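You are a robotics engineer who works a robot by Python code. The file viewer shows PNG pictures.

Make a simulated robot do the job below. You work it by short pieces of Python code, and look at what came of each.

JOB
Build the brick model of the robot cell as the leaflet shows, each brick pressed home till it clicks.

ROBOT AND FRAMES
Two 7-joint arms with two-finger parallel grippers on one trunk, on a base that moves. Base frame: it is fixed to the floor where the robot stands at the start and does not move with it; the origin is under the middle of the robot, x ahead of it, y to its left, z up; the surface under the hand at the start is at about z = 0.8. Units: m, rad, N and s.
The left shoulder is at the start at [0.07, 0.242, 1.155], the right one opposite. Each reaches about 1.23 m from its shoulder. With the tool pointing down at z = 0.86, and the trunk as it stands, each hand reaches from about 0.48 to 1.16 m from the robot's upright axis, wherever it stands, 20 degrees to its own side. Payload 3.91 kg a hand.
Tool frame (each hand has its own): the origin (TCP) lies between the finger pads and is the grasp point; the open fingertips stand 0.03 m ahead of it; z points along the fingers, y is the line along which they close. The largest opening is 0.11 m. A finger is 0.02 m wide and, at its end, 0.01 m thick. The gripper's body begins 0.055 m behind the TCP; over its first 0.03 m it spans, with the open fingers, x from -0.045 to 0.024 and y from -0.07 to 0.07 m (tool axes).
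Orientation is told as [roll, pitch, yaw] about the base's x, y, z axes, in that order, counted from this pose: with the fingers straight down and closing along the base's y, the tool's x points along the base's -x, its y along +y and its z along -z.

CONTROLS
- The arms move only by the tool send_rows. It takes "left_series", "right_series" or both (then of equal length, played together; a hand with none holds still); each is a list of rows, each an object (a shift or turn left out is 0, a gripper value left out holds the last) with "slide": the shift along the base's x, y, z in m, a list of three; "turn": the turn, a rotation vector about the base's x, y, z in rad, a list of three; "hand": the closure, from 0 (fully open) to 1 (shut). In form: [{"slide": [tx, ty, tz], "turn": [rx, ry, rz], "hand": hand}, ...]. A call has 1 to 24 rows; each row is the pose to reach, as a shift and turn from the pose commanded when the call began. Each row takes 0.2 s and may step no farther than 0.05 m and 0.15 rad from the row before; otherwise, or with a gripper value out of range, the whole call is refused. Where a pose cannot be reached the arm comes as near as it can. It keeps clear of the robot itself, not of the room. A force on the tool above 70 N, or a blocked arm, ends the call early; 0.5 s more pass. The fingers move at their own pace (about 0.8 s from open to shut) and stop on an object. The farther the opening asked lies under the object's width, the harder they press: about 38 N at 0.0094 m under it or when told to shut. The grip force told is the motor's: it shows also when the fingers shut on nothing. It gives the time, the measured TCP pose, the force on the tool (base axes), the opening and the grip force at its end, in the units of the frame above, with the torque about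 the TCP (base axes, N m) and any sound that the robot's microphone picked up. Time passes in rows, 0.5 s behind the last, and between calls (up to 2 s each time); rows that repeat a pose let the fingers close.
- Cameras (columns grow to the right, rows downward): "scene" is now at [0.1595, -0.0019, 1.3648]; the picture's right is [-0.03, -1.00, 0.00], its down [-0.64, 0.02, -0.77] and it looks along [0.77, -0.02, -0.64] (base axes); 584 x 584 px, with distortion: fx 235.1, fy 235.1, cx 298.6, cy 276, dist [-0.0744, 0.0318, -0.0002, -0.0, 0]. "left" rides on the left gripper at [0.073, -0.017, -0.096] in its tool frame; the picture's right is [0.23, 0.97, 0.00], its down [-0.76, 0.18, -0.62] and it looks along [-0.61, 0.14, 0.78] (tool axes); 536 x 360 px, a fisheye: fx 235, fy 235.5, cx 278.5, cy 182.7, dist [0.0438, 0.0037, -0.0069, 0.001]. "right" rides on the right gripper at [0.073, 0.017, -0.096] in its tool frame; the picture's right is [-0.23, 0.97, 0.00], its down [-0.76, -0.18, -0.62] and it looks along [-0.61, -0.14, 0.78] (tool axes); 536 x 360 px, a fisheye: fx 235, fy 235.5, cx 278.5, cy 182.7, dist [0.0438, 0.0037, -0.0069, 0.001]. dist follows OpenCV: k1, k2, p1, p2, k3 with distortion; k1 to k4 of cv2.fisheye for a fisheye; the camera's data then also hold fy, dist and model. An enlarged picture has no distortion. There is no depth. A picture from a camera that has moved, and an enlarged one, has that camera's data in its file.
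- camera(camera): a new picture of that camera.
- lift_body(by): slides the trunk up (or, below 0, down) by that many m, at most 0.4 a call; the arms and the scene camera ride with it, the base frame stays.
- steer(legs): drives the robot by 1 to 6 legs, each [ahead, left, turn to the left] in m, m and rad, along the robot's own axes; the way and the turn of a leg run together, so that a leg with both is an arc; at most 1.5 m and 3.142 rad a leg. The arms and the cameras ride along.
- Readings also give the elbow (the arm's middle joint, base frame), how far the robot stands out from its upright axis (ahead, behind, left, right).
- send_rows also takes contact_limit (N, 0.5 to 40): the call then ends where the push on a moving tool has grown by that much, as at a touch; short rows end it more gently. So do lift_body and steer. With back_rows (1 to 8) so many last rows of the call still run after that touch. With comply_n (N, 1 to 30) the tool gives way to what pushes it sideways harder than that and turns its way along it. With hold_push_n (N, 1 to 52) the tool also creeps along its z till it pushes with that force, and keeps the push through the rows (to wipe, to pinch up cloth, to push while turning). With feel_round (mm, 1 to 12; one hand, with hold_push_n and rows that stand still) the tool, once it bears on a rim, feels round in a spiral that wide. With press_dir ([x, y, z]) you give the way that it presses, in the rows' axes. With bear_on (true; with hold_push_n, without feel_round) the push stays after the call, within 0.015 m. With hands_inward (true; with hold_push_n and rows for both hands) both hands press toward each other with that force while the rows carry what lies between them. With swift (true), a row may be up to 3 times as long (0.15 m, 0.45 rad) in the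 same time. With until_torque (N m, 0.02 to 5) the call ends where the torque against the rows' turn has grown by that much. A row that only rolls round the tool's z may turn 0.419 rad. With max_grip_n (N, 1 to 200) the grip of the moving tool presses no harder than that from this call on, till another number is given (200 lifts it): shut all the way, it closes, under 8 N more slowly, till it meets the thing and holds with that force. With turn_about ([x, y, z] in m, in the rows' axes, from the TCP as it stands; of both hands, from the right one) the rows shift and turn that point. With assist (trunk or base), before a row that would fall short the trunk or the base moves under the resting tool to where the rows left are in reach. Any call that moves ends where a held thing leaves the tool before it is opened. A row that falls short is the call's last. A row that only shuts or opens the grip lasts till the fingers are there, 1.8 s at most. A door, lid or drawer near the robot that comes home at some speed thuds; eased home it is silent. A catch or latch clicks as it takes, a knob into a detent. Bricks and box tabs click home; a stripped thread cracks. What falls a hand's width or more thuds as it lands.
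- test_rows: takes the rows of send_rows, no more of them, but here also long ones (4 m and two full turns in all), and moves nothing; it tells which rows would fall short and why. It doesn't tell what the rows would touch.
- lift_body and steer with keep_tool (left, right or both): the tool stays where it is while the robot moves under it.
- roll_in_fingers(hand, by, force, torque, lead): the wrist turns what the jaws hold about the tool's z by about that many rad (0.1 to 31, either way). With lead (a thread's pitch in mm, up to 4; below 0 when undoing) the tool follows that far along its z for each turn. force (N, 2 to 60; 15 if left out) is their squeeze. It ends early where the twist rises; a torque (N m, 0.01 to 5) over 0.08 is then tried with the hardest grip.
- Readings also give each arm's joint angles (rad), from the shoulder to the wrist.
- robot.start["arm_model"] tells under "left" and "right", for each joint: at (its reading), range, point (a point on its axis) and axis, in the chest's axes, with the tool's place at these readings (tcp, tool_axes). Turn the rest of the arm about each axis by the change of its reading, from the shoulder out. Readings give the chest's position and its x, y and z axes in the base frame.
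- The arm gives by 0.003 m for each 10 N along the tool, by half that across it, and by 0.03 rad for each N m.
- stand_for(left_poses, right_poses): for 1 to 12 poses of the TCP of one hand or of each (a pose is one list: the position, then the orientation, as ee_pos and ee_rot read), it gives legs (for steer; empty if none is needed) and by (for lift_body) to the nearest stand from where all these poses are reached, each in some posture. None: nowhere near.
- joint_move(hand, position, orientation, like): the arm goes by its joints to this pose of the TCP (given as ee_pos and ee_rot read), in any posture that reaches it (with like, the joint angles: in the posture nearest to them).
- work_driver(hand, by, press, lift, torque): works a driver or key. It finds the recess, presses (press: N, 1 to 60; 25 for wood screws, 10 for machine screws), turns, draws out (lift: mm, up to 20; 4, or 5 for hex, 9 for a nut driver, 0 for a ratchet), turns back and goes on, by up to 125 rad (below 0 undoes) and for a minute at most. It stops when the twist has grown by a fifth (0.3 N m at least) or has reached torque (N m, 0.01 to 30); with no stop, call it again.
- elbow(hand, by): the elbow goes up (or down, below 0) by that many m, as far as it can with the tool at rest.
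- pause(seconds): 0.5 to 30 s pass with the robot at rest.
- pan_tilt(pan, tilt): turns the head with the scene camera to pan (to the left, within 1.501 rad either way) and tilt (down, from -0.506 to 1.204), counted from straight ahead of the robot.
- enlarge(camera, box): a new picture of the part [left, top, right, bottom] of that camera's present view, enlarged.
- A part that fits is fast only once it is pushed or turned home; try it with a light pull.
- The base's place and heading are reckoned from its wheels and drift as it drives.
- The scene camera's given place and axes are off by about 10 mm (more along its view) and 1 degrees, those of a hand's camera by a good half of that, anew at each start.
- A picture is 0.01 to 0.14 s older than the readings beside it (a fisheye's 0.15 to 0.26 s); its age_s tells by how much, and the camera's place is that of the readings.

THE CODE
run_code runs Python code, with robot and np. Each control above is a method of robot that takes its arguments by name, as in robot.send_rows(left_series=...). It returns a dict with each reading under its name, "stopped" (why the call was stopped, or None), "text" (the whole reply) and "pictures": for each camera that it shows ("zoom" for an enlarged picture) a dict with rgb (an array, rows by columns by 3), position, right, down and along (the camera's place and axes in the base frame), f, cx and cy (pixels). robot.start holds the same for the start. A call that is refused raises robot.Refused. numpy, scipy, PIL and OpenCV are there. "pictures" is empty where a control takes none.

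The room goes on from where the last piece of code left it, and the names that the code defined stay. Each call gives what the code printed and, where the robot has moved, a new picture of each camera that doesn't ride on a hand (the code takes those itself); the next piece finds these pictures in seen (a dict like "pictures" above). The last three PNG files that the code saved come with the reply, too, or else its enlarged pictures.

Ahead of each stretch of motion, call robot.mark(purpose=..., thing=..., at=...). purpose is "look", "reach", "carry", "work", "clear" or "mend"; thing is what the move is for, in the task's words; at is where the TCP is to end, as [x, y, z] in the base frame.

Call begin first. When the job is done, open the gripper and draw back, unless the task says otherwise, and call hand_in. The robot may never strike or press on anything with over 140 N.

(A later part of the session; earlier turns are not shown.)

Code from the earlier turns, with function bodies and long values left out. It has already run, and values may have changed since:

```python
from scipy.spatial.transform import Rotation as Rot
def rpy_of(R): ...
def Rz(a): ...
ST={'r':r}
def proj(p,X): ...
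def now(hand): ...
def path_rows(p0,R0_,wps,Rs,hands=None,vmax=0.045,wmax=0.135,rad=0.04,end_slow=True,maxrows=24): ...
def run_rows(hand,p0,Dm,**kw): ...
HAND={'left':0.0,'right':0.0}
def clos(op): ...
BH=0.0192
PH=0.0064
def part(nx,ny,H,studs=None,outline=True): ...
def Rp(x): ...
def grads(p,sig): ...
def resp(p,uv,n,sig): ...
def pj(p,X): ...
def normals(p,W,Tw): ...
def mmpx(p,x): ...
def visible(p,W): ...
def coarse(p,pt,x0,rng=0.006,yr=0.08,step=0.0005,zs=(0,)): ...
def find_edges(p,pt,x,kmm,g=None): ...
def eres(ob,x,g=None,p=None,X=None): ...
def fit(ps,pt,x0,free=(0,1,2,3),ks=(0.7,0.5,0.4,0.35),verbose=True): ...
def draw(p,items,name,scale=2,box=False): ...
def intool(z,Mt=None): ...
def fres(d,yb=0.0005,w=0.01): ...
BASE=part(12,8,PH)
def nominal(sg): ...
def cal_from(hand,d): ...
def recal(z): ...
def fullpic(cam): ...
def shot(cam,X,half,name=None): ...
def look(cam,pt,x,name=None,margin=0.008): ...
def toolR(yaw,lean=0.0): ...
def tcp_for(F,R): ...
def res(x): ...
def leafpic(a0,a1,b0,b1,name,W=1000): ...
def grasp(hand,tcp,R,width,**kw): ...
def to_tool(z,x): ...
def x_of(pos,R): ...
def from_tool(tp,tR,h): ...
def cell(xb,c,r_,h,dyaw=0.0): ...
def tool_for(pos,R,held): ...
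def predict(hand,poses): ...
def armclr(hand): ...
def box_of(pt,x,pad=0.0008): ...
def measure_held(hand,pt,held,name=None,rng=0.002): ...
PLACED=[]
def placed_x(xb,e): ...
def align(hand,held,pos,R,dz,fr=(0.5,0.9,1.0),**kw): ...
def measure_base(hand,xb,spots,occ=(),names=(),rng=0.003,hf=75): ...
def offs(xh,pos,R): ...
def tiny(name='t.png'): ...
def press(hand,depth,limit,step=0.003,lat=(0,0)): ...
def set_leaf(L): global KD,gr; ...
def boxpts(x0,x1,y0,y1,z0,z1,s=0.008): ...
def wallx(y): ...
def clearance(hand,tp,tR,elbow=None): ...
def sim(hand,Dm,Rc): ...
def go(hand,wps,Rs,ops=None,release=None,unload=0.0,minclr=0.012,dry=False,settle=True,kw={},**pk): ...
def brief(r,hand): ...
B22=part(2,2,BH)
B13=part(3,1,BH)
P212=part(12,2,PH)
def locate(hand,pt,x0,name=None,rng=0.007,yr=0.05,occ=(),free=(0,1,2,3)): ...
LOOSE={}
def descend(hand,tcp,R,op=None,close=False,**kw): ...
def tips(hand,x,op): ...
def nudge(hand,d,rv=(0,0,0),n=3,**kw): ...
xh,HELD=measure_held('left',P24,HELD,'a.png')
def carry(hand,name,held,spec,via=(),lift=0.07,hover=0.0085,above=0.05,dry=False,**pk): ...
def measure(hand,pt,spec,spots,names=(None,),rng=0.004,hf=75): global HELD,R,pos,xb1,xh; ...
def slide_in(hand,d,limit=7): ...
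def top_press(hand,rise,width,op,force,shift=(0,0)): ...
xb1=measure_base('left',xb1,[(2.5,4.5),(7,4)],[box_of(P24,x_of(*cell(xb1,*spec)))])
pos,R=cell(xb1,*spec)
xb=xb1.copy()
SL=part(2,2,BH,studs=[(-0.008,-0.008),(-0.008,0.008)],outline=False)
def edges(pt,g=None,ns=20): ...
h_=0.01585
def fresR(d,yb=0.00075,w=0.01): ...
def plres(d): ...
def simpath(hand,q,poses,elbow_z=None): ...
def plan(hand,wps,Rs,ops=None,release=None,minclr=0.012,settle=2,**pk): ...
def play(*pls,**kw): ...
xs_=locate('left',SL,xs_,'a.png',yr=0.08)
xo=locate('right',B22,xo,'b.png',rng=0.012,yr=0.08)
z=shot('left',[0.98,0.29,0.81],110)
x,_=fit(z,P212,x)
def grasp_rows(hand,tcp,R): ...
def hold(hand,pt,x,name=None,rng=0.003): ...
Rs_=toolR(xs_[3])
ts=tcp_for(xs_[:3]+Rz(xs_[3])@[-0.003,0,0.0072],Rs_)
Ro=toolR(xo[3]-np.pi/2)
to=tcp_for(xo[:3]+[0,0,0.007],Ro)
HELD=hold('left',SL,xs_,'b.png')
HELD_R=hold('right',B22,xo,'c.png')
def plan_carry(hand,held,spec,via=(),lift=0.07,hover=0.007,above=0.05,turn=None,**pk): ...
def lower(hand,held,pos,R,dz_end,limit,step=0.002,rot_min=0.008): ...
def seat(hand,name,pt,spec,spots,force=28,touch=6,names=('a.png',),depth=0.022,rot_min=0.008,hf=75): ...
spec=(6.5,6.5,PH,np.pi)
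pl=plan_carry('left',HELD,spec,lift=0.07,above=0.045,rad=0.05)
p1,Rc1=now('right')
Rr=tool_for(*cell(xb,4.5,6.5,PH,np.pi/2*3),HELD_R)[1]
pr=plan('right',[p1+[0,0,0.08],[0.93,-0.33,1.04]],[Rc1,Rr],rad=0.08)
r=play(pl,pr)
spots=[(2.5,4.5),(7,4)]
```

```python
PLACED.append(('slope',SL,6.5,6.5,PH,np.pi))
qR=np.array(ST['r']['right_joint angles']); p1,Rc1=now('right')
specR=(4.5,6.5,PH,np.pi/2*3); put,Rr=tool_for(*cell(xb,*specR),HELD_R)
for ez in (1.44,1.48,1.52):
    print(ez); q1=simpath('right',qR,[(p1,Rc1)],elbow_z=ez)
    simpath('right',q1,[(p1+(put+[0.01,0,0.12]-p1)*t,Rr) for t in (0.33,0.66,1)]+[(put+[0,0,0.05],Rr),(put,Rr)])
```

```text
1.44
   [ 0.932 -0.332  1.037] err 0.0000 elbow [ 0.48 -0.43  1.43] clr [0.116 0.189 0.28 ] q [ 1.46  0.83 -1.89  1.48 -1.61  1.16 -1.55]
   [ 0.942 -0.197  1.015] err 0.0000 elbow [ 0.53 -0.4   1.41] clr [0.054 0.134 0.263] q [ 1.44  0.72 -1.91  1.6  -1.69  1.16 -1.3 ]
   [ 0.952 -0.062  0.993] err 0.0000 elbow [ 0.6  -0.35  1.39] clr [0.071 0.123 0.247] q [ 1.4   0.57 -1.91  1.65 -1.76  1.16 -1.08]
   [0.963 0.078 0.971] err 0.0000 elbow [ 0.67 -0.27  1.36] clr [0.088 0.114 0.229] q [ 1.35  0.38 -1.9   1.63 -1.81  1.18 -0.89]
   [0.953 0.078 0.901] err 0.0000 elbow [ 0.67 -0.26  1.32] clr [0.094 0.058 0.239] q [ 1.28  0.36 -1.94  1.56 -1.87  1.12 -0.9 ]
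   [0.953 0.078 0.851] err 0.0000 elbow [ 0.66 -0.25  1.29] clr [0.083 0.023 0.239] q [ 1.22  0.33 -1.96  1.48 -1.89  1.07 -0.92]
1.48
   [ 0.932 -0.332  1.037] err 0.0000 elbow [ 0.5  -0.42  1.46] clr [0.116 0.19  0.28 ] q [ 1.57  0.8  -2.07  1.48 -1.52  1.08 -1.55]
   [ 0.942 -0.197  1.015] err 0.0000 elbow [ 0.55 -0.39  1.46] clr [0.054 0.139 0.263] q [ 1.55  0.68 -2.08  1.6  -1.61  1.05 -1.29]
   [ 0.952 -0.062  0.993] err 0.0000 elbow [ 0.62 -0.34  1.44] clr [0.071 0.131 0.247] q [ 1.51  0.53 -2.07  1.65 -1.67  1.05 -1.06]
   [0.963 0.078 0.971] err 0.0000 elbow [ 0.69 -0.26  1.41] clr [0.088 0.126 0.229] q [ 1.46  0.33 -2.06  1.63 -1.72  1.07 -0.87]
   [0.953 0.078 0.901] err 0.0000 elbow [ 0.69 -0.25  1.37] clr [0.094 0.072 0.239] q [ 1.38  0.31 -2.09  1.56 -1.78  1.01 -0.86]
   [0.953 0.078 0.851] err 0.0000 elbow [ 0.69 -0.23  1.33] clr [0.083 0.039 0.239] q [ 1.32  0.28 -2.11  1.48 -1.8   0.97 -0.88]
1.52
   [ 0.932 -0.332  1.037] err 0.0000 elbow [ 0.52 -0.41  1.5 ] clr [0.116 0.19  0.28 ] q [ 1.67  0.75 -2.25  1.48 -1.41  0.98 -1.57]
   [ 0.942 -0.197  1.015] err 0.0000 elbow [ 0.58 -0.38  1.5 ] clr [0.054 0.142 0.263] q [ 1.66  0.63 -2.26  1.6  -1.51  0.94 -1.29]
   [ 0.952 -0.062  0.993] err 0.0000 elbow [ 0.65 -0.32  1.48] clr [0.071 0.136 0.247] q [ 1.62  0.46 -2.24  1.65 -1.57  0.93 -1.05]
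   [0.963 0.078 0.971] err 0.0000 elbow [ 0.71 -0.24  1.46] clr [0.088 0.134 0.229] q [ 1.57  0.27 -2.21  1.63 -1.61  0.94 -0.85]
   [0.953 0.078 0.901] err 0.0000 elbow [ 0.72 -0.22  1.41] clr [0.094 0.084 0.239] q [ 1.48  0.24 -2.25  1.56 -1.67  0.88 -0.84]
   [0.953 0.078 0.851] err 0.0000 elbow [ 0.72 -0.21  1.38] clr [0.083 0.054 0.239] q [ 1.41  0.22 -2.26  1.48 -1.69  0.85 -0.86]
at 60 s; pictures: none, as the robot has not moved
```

```python
robot.mark(purpose='carry',thing='orange 2x2 brick',at=put.round(4).tolist())
r=robot.elbow(hand='right',by=0.17); brief(r,'right'); print(r['right_joint angles'])
def pregrasp(x,yaw,lean=0.0,off=(0,0),h=0.036):
    Rg=toolR(yaw,lean); return tcp_for(np.r_[x[:2]+np.array(off),0.7997+h],Rg),Rg
xb=xb1.copy(); xb[:2]=(xb[:2]+[1.0035,0.0735])/2; xb[4:]=0; xb[2]=0.7995
xt=LOOSE['tanB'][1]; tg,Rg=pregrasp(xt,xt[3]); p0,Rc=now('left')
pl=plan('left',[p0+[0,0,0.06],tg+[0,0,0.045],tg],[Rc,Rg,Rg],ops=[0.042,0.043,0.043],release=0.042,rad=0.05)
p1,Rc1=now('right'); hov=tool_for(*cell(xb,4.5,6.5,PH+0.027,np.pi/2*3),HELD_R)[0]
pr=plan('right',[hov+[0.01,0.003,0.10],hov+[0,0.002,0]],[Rr,Rr],rad=0.08,settle=3)
pr['D']=np.vstack([np.r_[pr['p0'],0,0,0,1.0]]*3+[pr['D']])
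r=play(pl,pr)
HELD_L=None; HELD=HELD_R; xb1=xb.copy()
spotsR=[(2,4.5),(6,3.5)]
measure('right',B22,specR,spotsR,names=('a.png','b.png','c.png'),rng=0.006)
```

```text
t 61.9 pos [0.9288, -0.3296, 1.0401] rot [-0.003, 0.007, -1.305] F [-0.4, 0.3, 0.3] T [0.01, 0.0, -0.01] open 0.0305 37.9 elbow [0.5129, -0.401, 1.5225] stop 
[1.721, 0.75, -2.304, 1.518, -1.398, 0.948, -1.55]
  plan: 17 rows, hand-leaflet 0.099, forearm-leaflet 0.088, wall 0.156, ik err 0.0000, elbow end [0.82 0.77 1.18] q [ 0.64  0.82 -1.11  1.66  0.95 -1.36  1.22]
  plan: 17 rows, hand-leaflet 0.054, forearm-leaflet 0.075, wall 0.232, ik err 0.0000, elbow end [ 0.73 -0.21  1.41] q [ 1.48  0.2  -2.31  1.52 -1.64  0.82 -0.85]
Traceback (most recent call last):
  File "code50", line 10, in <module>
    pr=plan('right',[hov+[0.01,0.003,0.10],hov+[0,0.002,0]],[Rr,Rr],rad=0.08,settle=3)
  File "code45", line 12, in plan
    if 'every row is in reach' not in t['text']: raise RuntimeError(t['text'])
                                                 ^^^^^^^^^^^^^^^^^^^^^^^^^^^^^
RuntimeError: right hand would fall short: row 9, 10, 11, 12, 13, 14, 15, 16, 17 (row 9: the arm would meet the other arm; short by 0.043 m and 0.0 rad; the last pose is in reach with the trunk moved by -0.25 m; with assist the robot looks for a place from which the rows are in reach)
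at 62 s; pictures: scene
```

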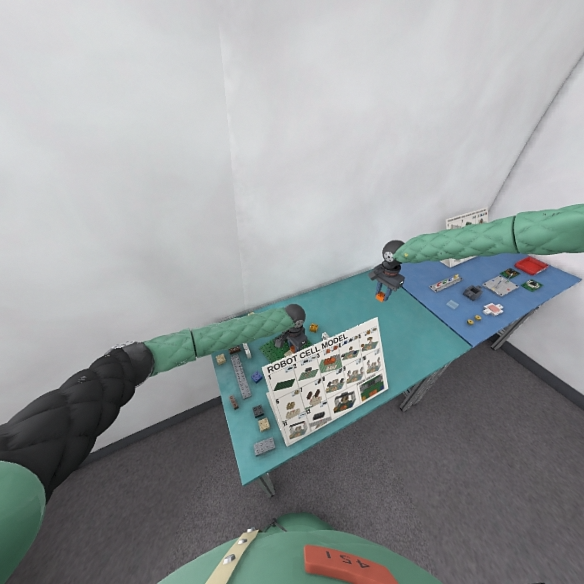

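```python
def plan(hand,wps,Rs,ops=None,release=None,minclr=0.012,settle=2,delay=0,**pk):
    p0,Rc=now(hand); h0=HAND[hand] if release is None else clos(release)
    hands=[h0]+([clos(o) for o in ops] if ops is not None else [h0]*len(wps))
    Dm=path_rows(p0,Rc,wps,Rs,hands,**pk)
    if settle:
        last=Dm[-1].copy(); Dm=np.vstack([Dm[:-1],Dm[-2]+(last-Dm[-2])*0.88]+[last]*settle)
    out=sim(hand,Dm,Rc)
    if out[:,:2].min()<minclr or out[:,2].min()<0.005: print(out.round(3)); raise RuntimeError('too near')
    if release is not None: Dm=np.vstack([np.r_[p0,0,0,0,h0],Dm])
    if delay: Dm=np.vstack([np.r_[p0,0,0,0,HAND[hand]]]*delay+[Dm])
    return dict(hand=hand,p0=p0,D=Dm,end=np.array(wps[-1]))
_play=play
def play(*pls,**kw):
    n=max(len(p_['D']) for p_ in pls); idx=np.arange(n) if n<=24 else np.linspace(0,n-1,24).round().astype(int)
    t=robot.test_rows(**{p_['hand']+'_series':[{'slide':(q[:3]-p_['p0']).tolist(),'turn':q[3:6].tolist()} for q in p_['D'][np.minimum(idx,len(p_['D'])-1)]] for p_ in pls})
    if 'every row is in reach' not in t['text']: raise RuntimeError(t['text'])
    return _play(*pls,**kw)
hov=tool_for(*cell(xb,4.5-7/16,6.5,PH+0.010,np.pi/2*3),HELD_R)[0]
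pr=plan('right',[hov+[0.01,0.003,0.11],hov],[Rr,Rr],rad=0.07,settle=3,delay=3)
print(len(pl['D']),len(pr['D']))
r=play(pl,pr)
HELD=HELD_R; xb1=xb.copy()
spotsR=[(2,4.5),(6,3.5)]
measure('right',B22,specR,spotsR,names=('a.png','b.png','c.png'),rng=0.006)
```

```text
plan: 17 rows, hand-leaflet 0.054, forearm-leaflet 0.064, wall 0.233, ik err 0.0000, elbow end [ 0.73 -0.2   1.4 ] q [ 1.46  0.19 -2.31  1.5  -1.65  0.81 -0.84]
18 20
t 66.9 pos [1.0472, 0.3454, 0.8638] rot [0.0, 0.006, 0.081] F [0.5, -0.1, -0.3] T [0.01, 0.03, 0.04] open 0.0423 0.0 elbow [0.8147, 0.7795, 1.1782] stop 
t 66.9 pos [0.9503, 0.0847, 0.8605] rot [-0.004, 0.003, -1.306] F [-0.8, 0.4, -0.1] T [-0.01, 0.01, 0.02] open 0.0305 38.0 elbow [0.7034, -0.2199, 1.3753] stop 
  actual clearance [0.205 0.24  0.154] miss mm [ 0.4  0.3 -2. ]
  actual clearance [0.081 0.055 0.241] miss mm [-0.5 -0.  -0.2]
fit [ 9.515e-01  8.150e-02  8.220e-01  2.711e-01 -4.000e-04  7.000e-04] n 181 / 186 mad mm 0.025 mm/px 0.127
  slip mm [-0.04 -0.01  0.09] rot [-0.0001 -0.002  -0.    ]
fit [ 1.0034  0.0686  0.7988  1.8498  0.0031 -0.0072] n 2243 / 2349 mad mm 0.056 mm/px 0.283
offset mm [  1.25 -10.74 -10.73] rot [ 0.0035 -0.008   0.0079]
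at 67 s; pictures: scene, a.png, b.png, c.png
```

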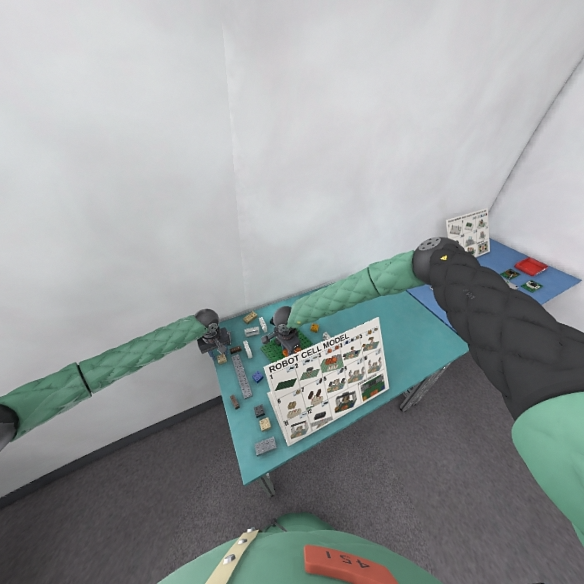

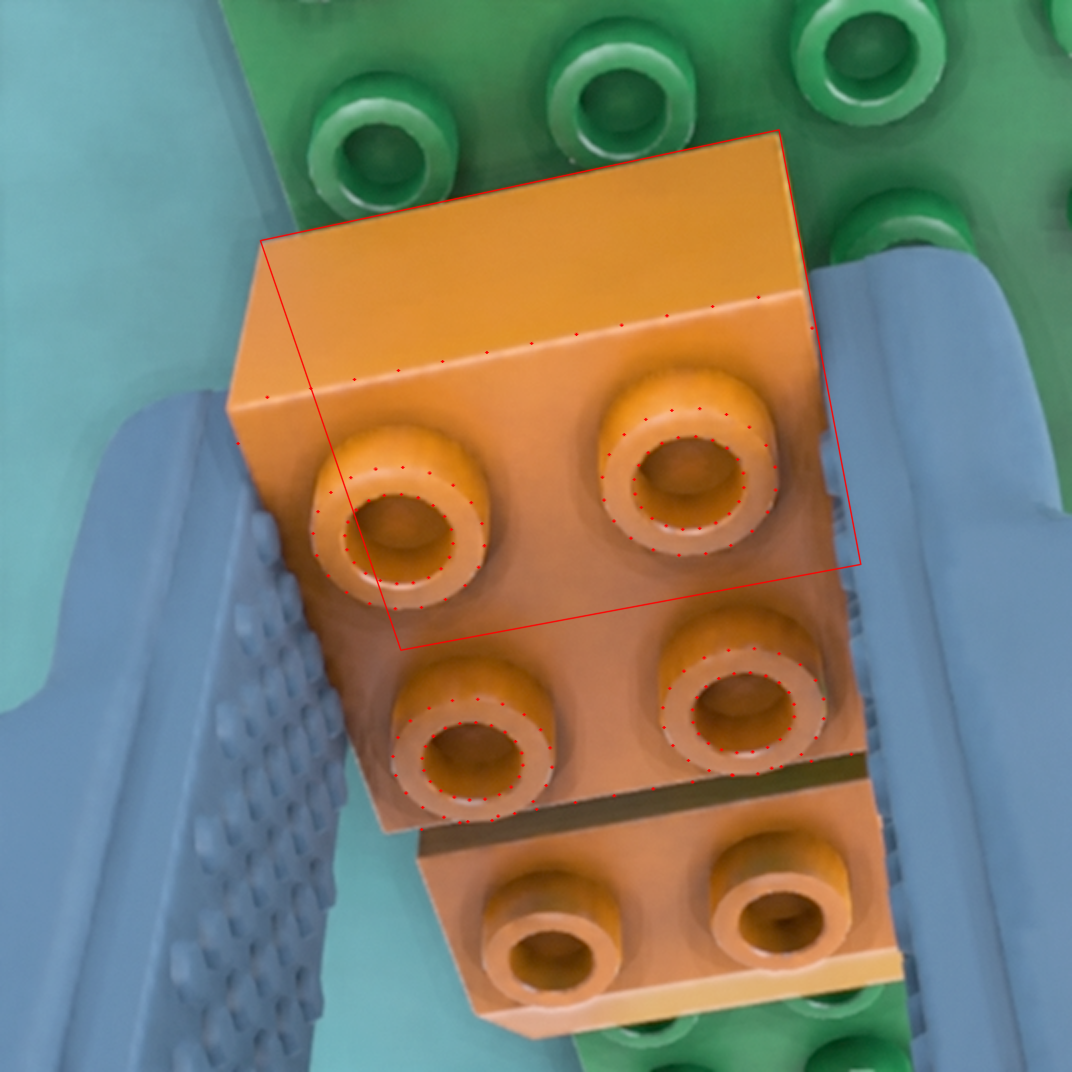

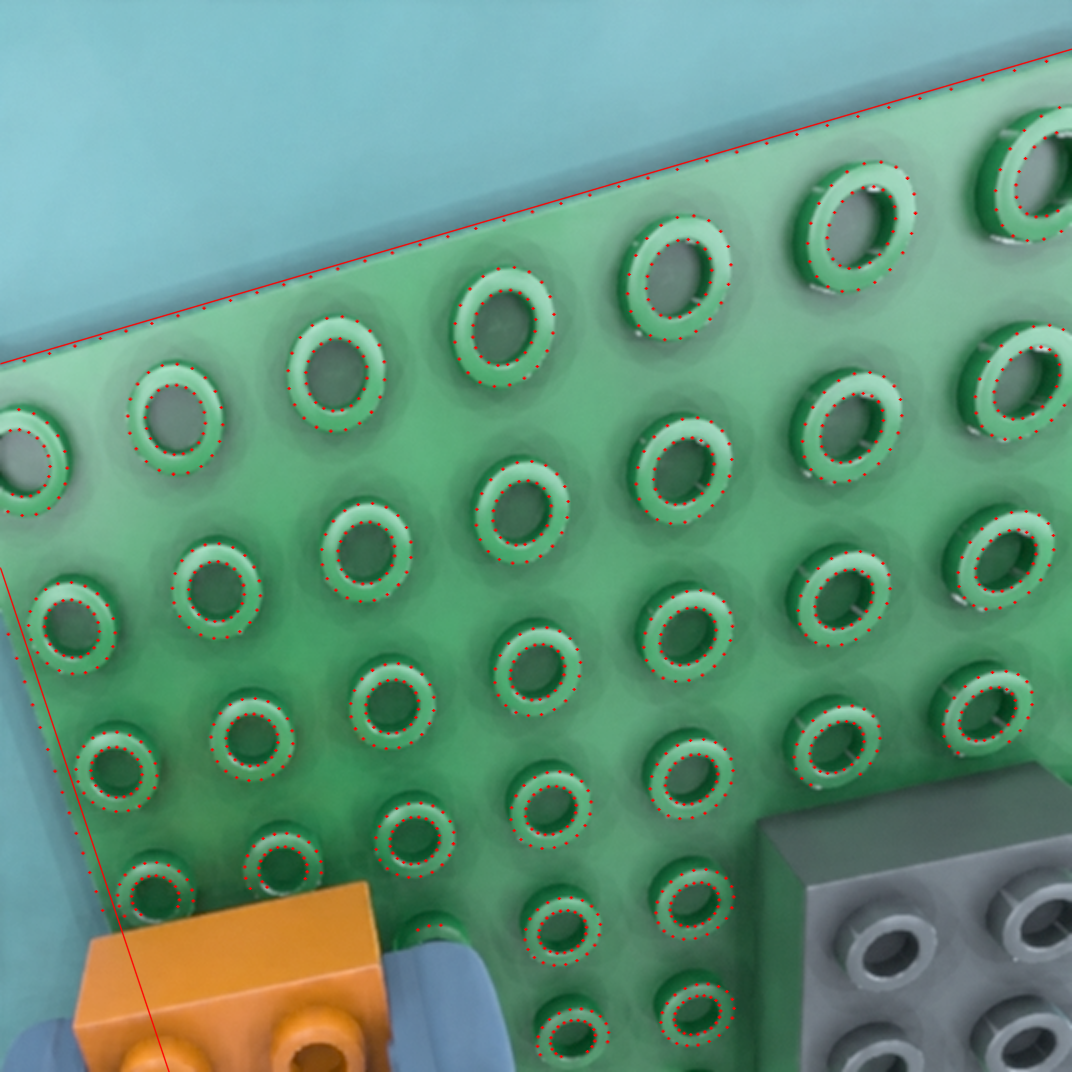

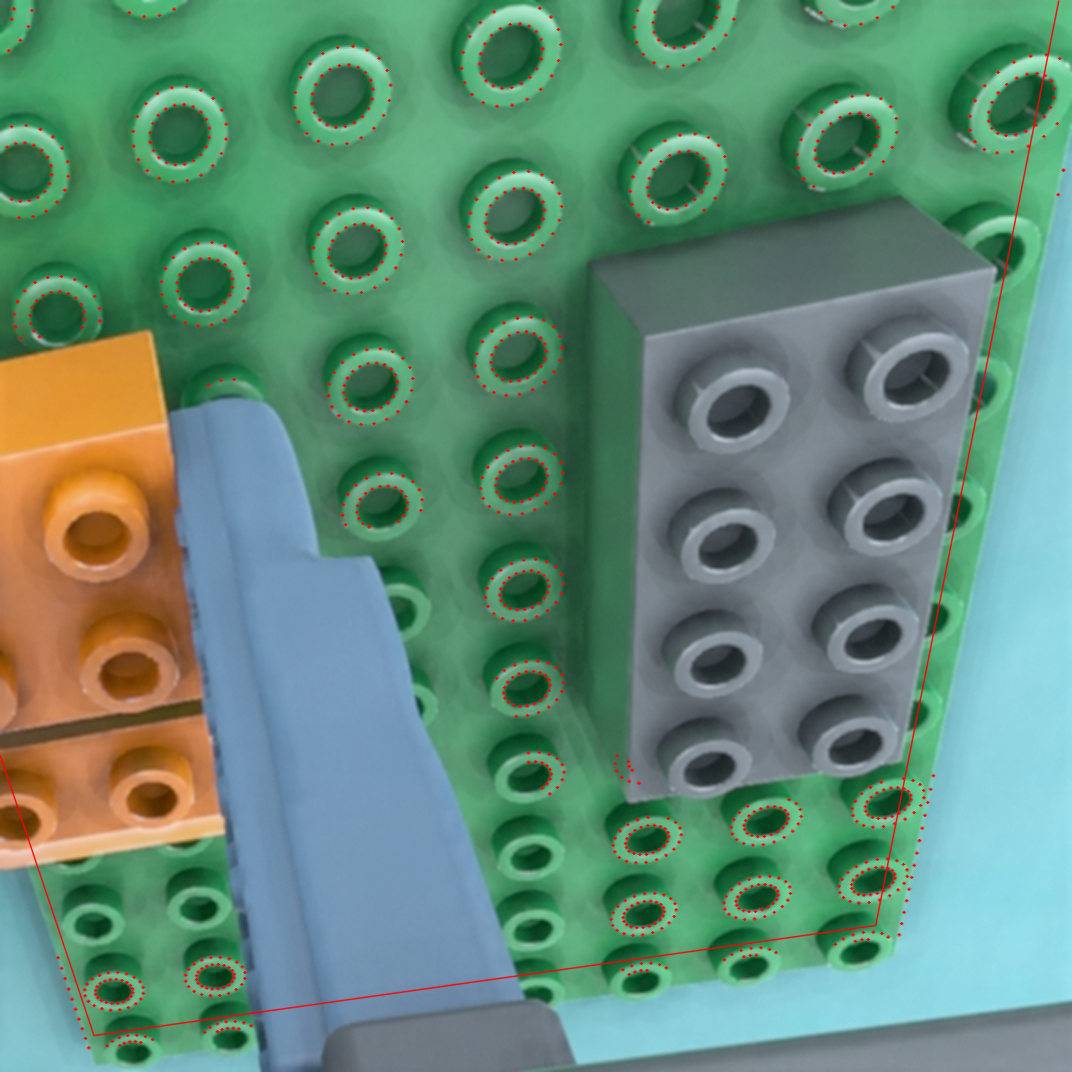

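```python
def align(hand,held,pos,R,dz,rot_min=0.006,**kw):
    p0,Rc=now(hand); tp,tR=tool_for(pos,R,held); rv=Rot.from_matrix(tR@Rc.T).as_rotvec()
    rv=np.where(np.abs(rv)>rot_min,rv*0.7,0); tR=Rot.from_rotvec(rv).as_matrix()@Rc; d=pos+[0,0,dz]-tR@held[0]-p0
    rows=[{'slide':(d*f_).tolist(),'turn':(rv*min(1,1.5*f_)).tolist()} for f_ in (0.65,1,1,1,1)]
    r=robot.send_rows(**{hand+'_series':rows},**kw); brief(r,hand); return r
r=align('right',HELD,pos+R@np.array([0,0,0])+Rp(xb1)@[0.0007,0,0],R,0.0062)
measure('right',B22,specR,spotsR)
ok=seat('right','orange 2x2 brick',B22,specR,spotsR)
```

```text
t 68.0 pos [0.9513, 0.0762, 0.8561] rot [0.001, -0.001, -1.298] F [-0.5, 0.4, 0.2] T [-0.04, -0.01, 0.02] open 0.0305 38.1 elbow [0.6982, -0.2241, 1.3707] stop 
fit [ 0.9529  0.0719  0.8172  0.2812 -0.0042 -0.0059] n 184 / 186 mad mm 0.024 mm/px 0.127
  slip mm [-0.03 -0.01  0.03] rot [ 0.0002 -0.0006  0.0002]
fit [ 1.0047  0.0709  0.7988  1.8517  0.0036 -0.0072] n 2306 / 2426 mad mm 0.056 mm/px 0.273
offset mm [ 1.14  1.01 -5.94] rot [ 0.0077 -0.0014 -0.0003]
t 69.7 pos [0.9533, 0.0759, 0.8537] rot [-0.001, -0.001, -1.298] F [0.4, -1.2, -0.6] T [0.03, 0.02, 0.03] open 0.0305 37.7 elbow [0.7015, -0.224, 1.3671] stop stopped in row 6 (right hand): the force on the tool changed by as much as 
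fit [ 0.9536  0.0726  0.8138  0.2807 -0.0047 -0.006 ] n 184 / 186 mad mm 0.024 mm/px 0.127
  slip mm [-0.  0.  0.] rot [-0.0001 -0.0001  0.0001]
fit [ 1.0042  0.0709  0.7986  1.8512  0.0044 -0.0032] n 2195 / 2286 mad mm 0.057 mm/px 0.272
offset mm [-0.05  0.36 -2.6 ] rot [ 0.009   0.0028 -0.0003]
t 71.6 pos [0.9538, 0.076, 0.8501] rot [-0.001, 0.0, -1.298] F [0.7, 0.2, 2.6] T [0.01, 0.01, 0.0] open 0.0305 38.5 elbow [0.7005, -0.2224, 1.3653] stop stopped in row 7 (right hand): the force on the tool changed by as much as 
  >> ['heard: click']
fit [ 9.544e-01  7.310e-02  8.105e-01  2.779e-01  1.000e-04 -7.700e-03] n 185 / 186 mad mm 0.030 mm/px 0.127
  slip mm [ 0.09  0.02 -0.08] rot [-0.0013  0.0029  0.0008]
fit [ 1.0051  0.0711  0.7983  1.8479  0.0039 -0.0099] n 2043 / 2120 mad mm 0.053 mm/px 0.265
offset mm [-0.04  0.29  0.09] rot [ 0.0038 -0.0022 -0.0009]
clicked True
at 72 s; pictures: scene, a.png
```

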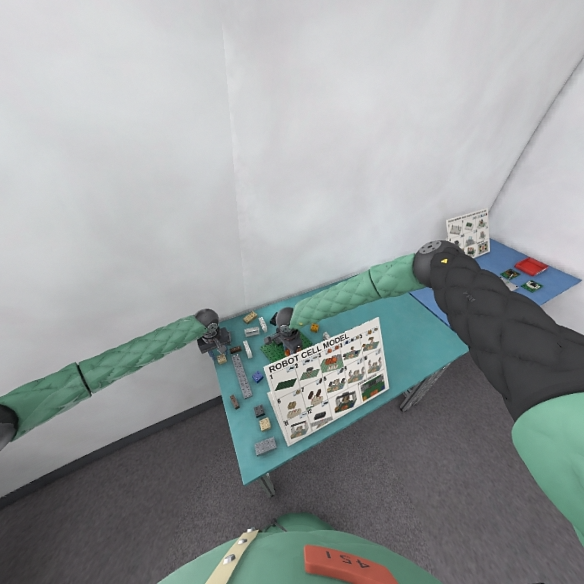

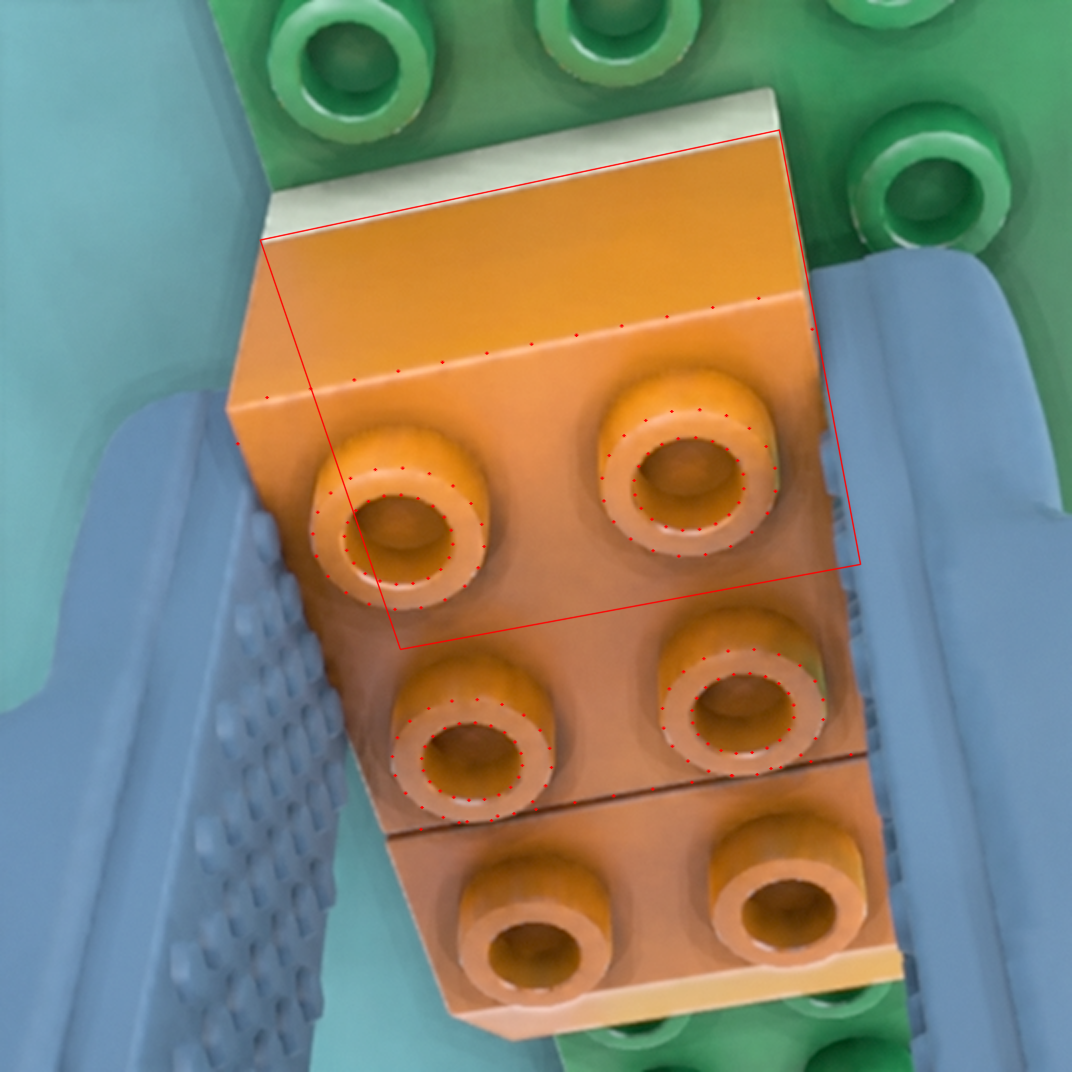

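```python
PLACED.append(('orange 2x2',B22,4.5,6.5,PH,0.0))
def plan_grasp(hand,tcp,R):
    p0,Rc=now(hand); h0=HAND[hand]; rows=grasp_rows(hand,tcp,R); HAND[hand]=h0
    D=np.array([np.r_[p0+q['slide'],q['turn'],q.get('hand',h0)] for q in rows]); return dict(hand=hand,p0=p0,D=D,end=np.array(tcp))
xt=locate('left',B22,LOOSE['tanB'][1],None,rng=0.005)
LOOSE['brownB']=(B13,locate('left',B13,[1.066,0.282,0.8,1.57],'b.png',rng=0.008,yr=0.1))
Rg=toolR(xt[3]); tg=tcp_for(xt[:3]+[0,0,0.008],Rg)
p1,Rc1=now('right')
pr=plan('right',[p1+[0.008,0,0.13],[0.95,-0.25,1.08],[0.86,-0.42,1.13]],[Rc1,Rc1,Rc1],ops=[0.042,0.06,0.07],release=0.042,rad=0.09,settle=0)
pl=plan_grasp('left',tg,Rg)
robot.mark(purpose='reach',thing='tan 2x2 brick (left hand; the right hand draws back)',at=tg.round(4).tolist())
r=play(pl,pr)
HELD=hold('left',B22,xt,'a.png')
```

```text
fit [1.0459 0.3453 0.7998 0.0847 0.     0.    ] n 199 / 208 mad mm 0.019 mm/px 0.131
fit [1.0661 0.2823 0.7999 1.5574 0.     0.    ] n 133 / 141 mad mm 0.044 mm/px 0.181
  plan: 17 rows, hand-leaflet 0.075, forearm-leaflet 0.060, wall 0.233, ik err 0.0000, elbow end [ 0.4  -0.45  1.53] q [ 1.76  0.99 -2.16  1.57 -1.46  1.14 -1.7 ]
t 76.4 pos [1.0448, 0.3465, 0.8375] rot [0.001, 0.001, 0.086] F [0.5, 0.3, 0.4] T [-0.01, 0.0, -0.01] open 0.0304 38.0 elbow [0.8086, 0.7722, 1.1684] stop 
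t 76.4 pos [0.8582, -0.417, 1.1328] rot [-0.004, 0.003, -1.3] F [0.9, -0.4, -0.3] T [0.01, 0.07, -0.02] open 0.0698 0.1 elbow [0.3917, -0.4508, 1.528] stop 
  actual clearance [0.215 0.24  0.157] miss mm [-0.1  0.9  0.2]
  actual clearance [0.191 0.289 0.356] miss mm [-0.6  1.6  1.2]
fit [1.0465e+00 3.4630e-01 8.0080e-01 9.1900e-02 8.0000e-04 9.0000e-04] n 169 / 186 mad mm 0.020 mm/px 0.127
  in hand mm [-0.75 -0.09 37.22] up in tool [-5.e-04  3.e-03 -1.e+00] x in tool [-1.0e+00  5.4e-03  5.0e-04]
at 76 s; pictures: scene, b.png, a.png
```

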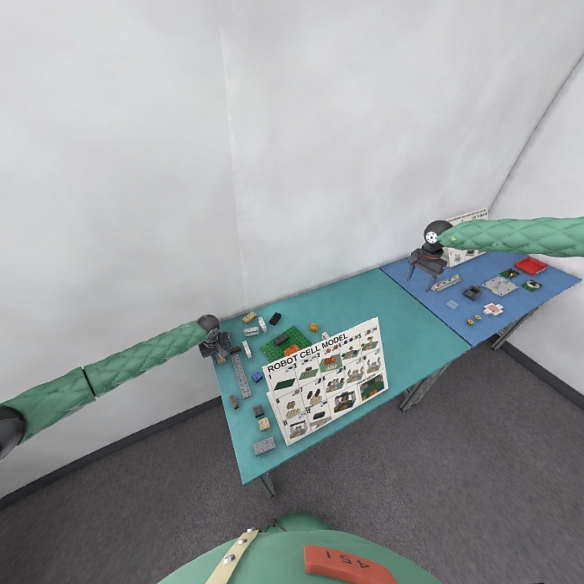

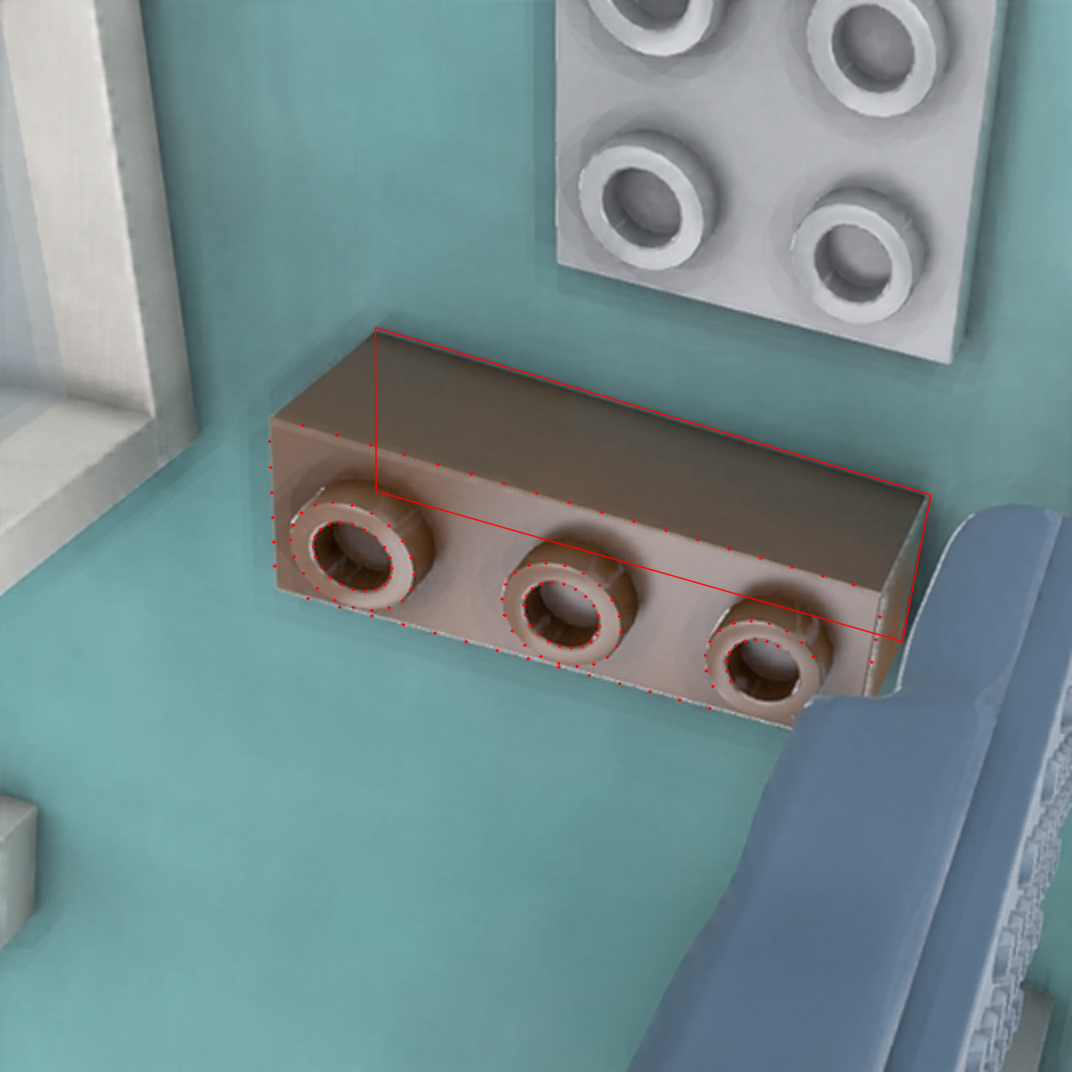

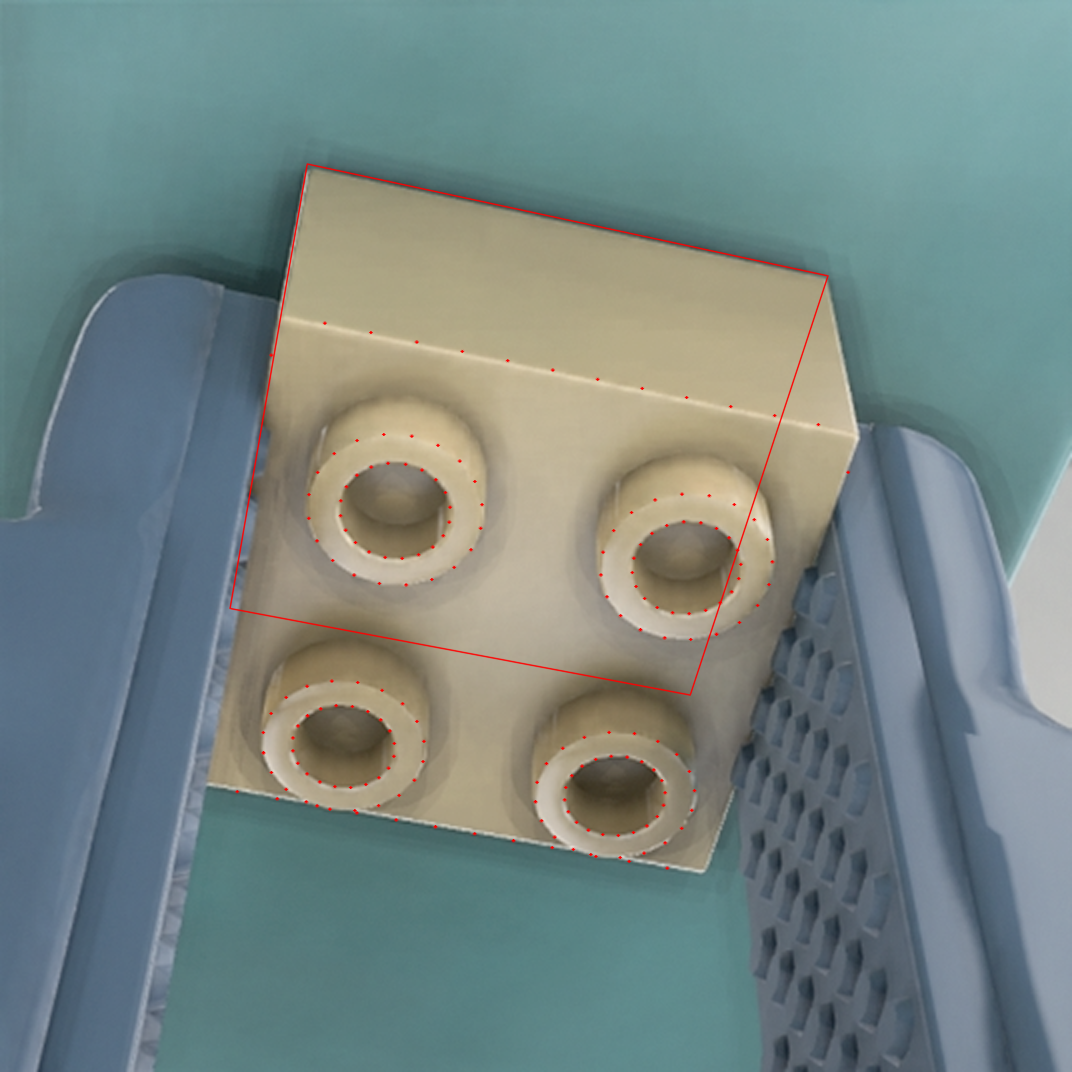

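```python
WIN=part(4,1,2*BH)
z=shot('left',[1.04,0.238,0.83],70); x=coarse(z,WIN,[1.04,0.238,0.8,0.04],rng=0.008,yr=0.08,zs=(-0.002,0,0.002),step=0.0007); x,_=fit(z,WIN,x); draw(z,[(WIN,x)],'b.png',box=True); LOOSE['winA']=(WIN,x)
xb1=xb.copy()
spec=(5.5,1.5,BH,-np.pi/2)
pl=plan_carry('left',HELD,spec,lift=0.075,above=0.045,rad=0.05)
robot.mark(purpose='carry',thing='tan 2x2 brick',at=pl['at'])
r=play(pl)
spots=[(2,3.5),(9,3.5)]
measure('left',B22,spec,spots,names=(None,'c.png'))
ok=seat('left','tan 2x2 brick',B22,spec,spots)
```

```text
fit [1.0425 0.2355 0.8    0.048  0.     0.    ] n 194 / 220 mad mm 0.061 mm/px 0.509
  plan: 14 rows, hand-leaflet 0.145, forearm-leaflet 0.120, wall 0.157, ik err 0.0000, elbow end [0.85 0.54 1.13] q [ 0.77  0.38 -1.15  1.38  0.84 -1.49  1.52]
t 79.3 pos [1.0353, 0.0783, 0.8679] rot [0.004, -0.008, 0.266] F [-0.2, -0.9, 0.1] T [-0.02, 0.01, 0.0] open 0.0304 38.1 elbow [0.8496, 0.5487, 1.1254] stop 
  actual clearance [0.161 0.12  0.175] miss mm [ 0.1 -1.9 -2.1]
fit [ 1.0356e+00  7.9400e-02  8.3010e-01  2.6910e-01  8.0000e-04 -6.6000e-03] n 173 / 186 mad mm 0.024 mm/px 0.126
  slip mm [ 0.    0.03 -0.18] rot [-0.0001 -0.0011 -0.0005]
fit [ 1.0030e+00  7.4000e-02  7.9790e-01  1.8448e+00  0.0000e+00 -6.0000e-04] n 2419 / 2830 mad mm 0.047 mm/px 0.257
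offset mm [-1.8   3.25 -6.61] rot [-0.0008  0.0061  0.005 ]
t 80.8 pos [1.0329, 0.0821, 0.8659] rot [0.004, -0.008, 0.266] F [0.3, -1.0, 2.9] T [-0.05, 0.0, 0.0] open 0.0304 37.7 elbow [0.8476, 0.553, 1.1245] stop stopped in row 5 (left hand): the force on the tool changed by as much as w
fit [ 1.0355e+00  8.4100e-02  8.2910e-01  2.7180e-01  8.0000e-04 -6.7000e-03] n 169 / 186 mad mm 0.023 mm/px 0.126
  slip mm [ 0.01  0.03 -0.01] rot [-0.001   0.0003 -0.0006]
fit [ 1.0045e+00  7.4200e-02  7.9910e-01  1.8466e+00 -3.0000e-04 -7.0000e-04] n 2417 / 2817 mad mm 0.047 mm/px 0.253
offset mm [-0.21 -1.26 -4.35] rot [-0.0011  0.006   0.004 ]
  on top of the studs: slide in
t 82.4 pos [1.0319, 0.0813, 0.8654] rot [0.004, -0.008, 0.266] F [0.2, -0.5, 1.3] T [0.0, 0.02, -0.03] open 0.0304 38.0 elbow [0.8459, 0.5552, 1.123] stop stopped in row 5 (left hand): the force on the tool changed by as much as w
fit [ 1.0333e+00  8.1500e-02  8.2730e-01  2.7190e-01  3.0000e-04 -6.8000e-03] n 171 / 186 mad mm 0.024 mm/px 0.126
  slip mm [-0.01 -0.02  0.  ] rot [ 0.0009 -0.0006  0.0011]
fit [1.0025 0.0733 0.797  1.8476 0.0137 0.0038] n 1869 / 2772 mad mm 0.087 mm/px 0.251
offset mm [ 0.12  0.13 -4.74] rot [0.0135 0.0105 0.0049]
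  on top of the studs: slide in
t 83.9 pos [1.0324, 0.0814, 0.865] rot [0.004, -0.008, 0.266] F [0.7, -0.9, 1.6] T [0.02, -0.05, 0.0] open 0.0304 37.8 elbow [0.8499, 0.5552, 1.1206] stop stopped in row 5 (left hand): the force on the tool changed by as much as w
fit [ 1.0338e+00  8.1400e-02  8.2670e-01  2.7110e-01 -7.0000e-04 -5.4000e-03] n 173 / 186 mad mm 0.024 mm/px 0.129
  slip mm [-0.02 -0.04  0.16] rot [0.0003 0.0016 0.0006]
fit [1.0031 0.0732 0.7973 1.8486 0.0124 0.0062] n 1908 / 2831 mad mm 0.081 mm/px 0.253
offset mm [ 0.2   0.2  -3.92] rot [0.0131 0.0115 0.0067]
NOT CAUGHT
at 84 s; pictures: scene, b.png, c.png
```

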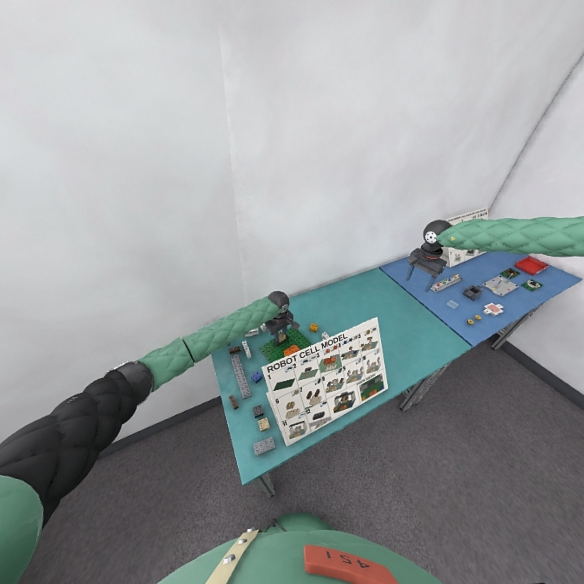

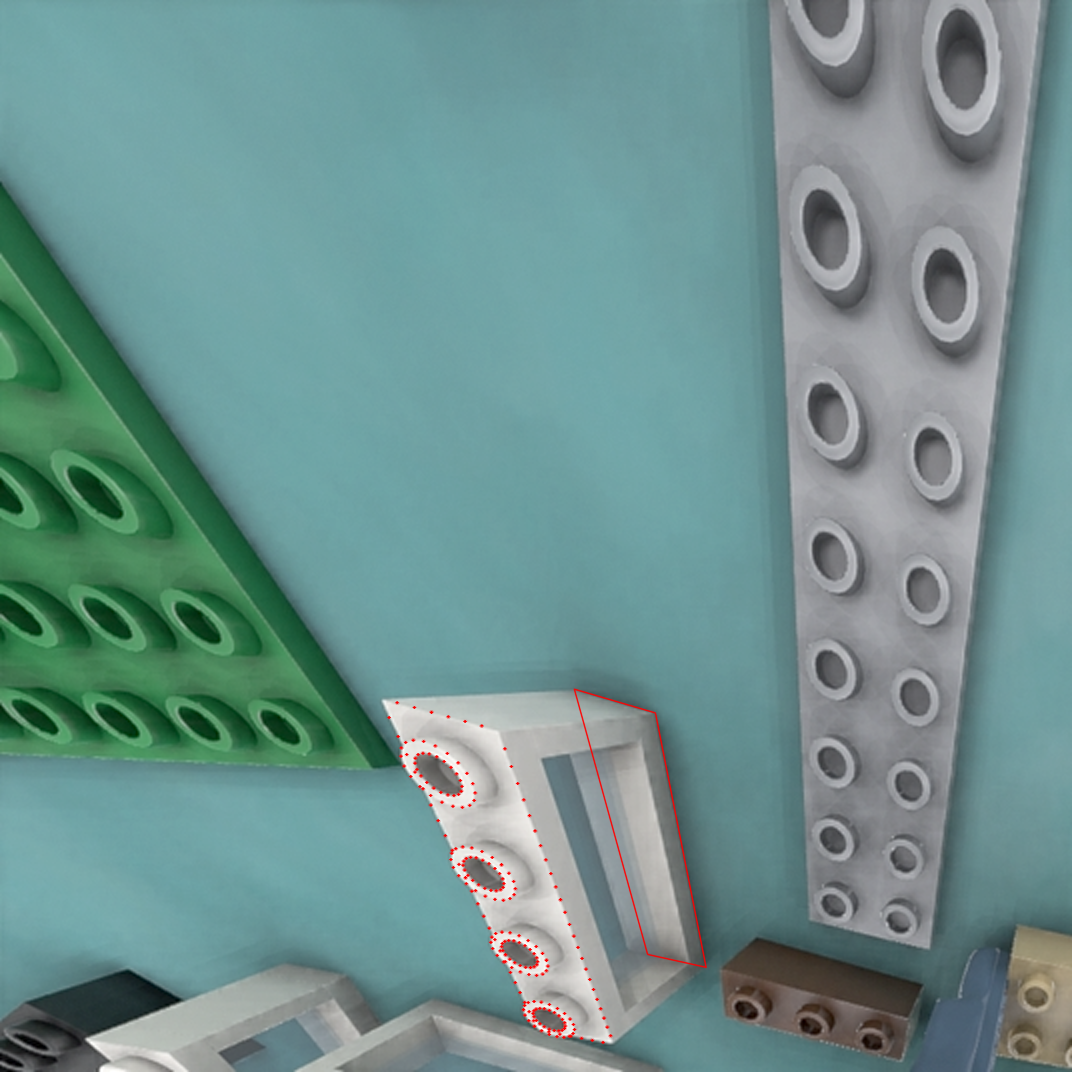

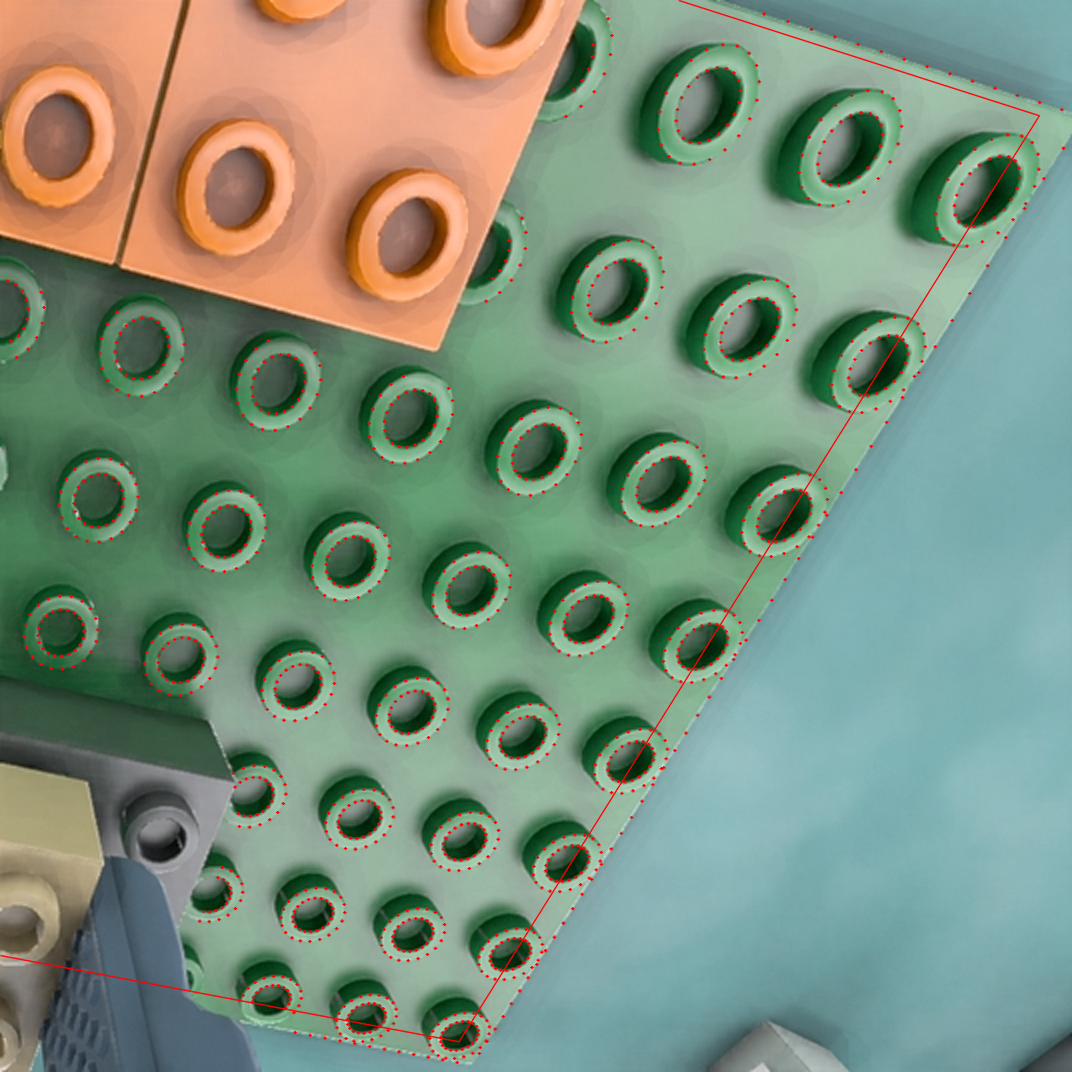

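```python
def quality(obs,x):
    X=edges(obs[0]['pt'])[0]; e=np.concatenate([np.abs(eres(o,x,X=X))/np.maximum(o['w'],1e-3) for o in obs]); tot=sum(o.get('tot',0) for o in obs)
    return (e<0.12).sum()/max(tot,1)
def measure_base(hand,xb_,spots,occ=(),names=(),rng=0.003,hf=75):
    x0=xb_.copy(); x0[4:]=0; x0[3]=(x0[3]+xb[3])/2
    zs=[shot(hand,cell(x0,c,r_,0)[0],hf) for c,r_ in spots]
    for z in zs: z['occ']+=list(occ)+[box_of(e[1],placed_x(x0,e)) for e in PLACED]
    best=(-1,None)
    for dz in (0,-0.001,0.001,-0.002,0.002,-0.003,0.003):
        xs0=x0.copy(); xs0[2]=0.7992+dz
        x=coarse(zs[0],BASE,xs0,rng=rng,yr=0.007,step=0.0006); x,obs=fit(zs,BASE,x,free=range(6),ks=(0.8,0.8,0.7,0.5,0.4),verbose=False); q=quality(obs,x)
        if q>best[0]: best=(q,x)
        if q>0.68 and np.abs(x[4:]).max()<0.009: break
    q,x=best; print('  plate',x.round(4),'quality %.2f'%q)
    for z,n in zip(zs,names): draw(z,[(BASE,x)],n,box=True)
    return x
np.set_printoptions(suppress=True,linewidth=160)
measure('left',B22,spec,spots,names=('a.png','b.png','c.png'))
```

```text
fit [ 1.0338  0.0815  0.8269  0.2722  0.0005 -0.0063] n 171 / 186 mad mm 0.025 mm/px 0.126
  slip mm [ 0.02  0.05 -0.15] rot [-0.0009 -0.0012 -0.001 ]
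  plate [ 1.0029  0.0728  0.7987  1.8456 -0.0011 -0.0002] quality 0.67
offset mm [-0.06 -0.02 -2.64] rot [-0.0016  0.0061  0.0027]
at 84 s; pictures: a.png, b.png, c.png
```

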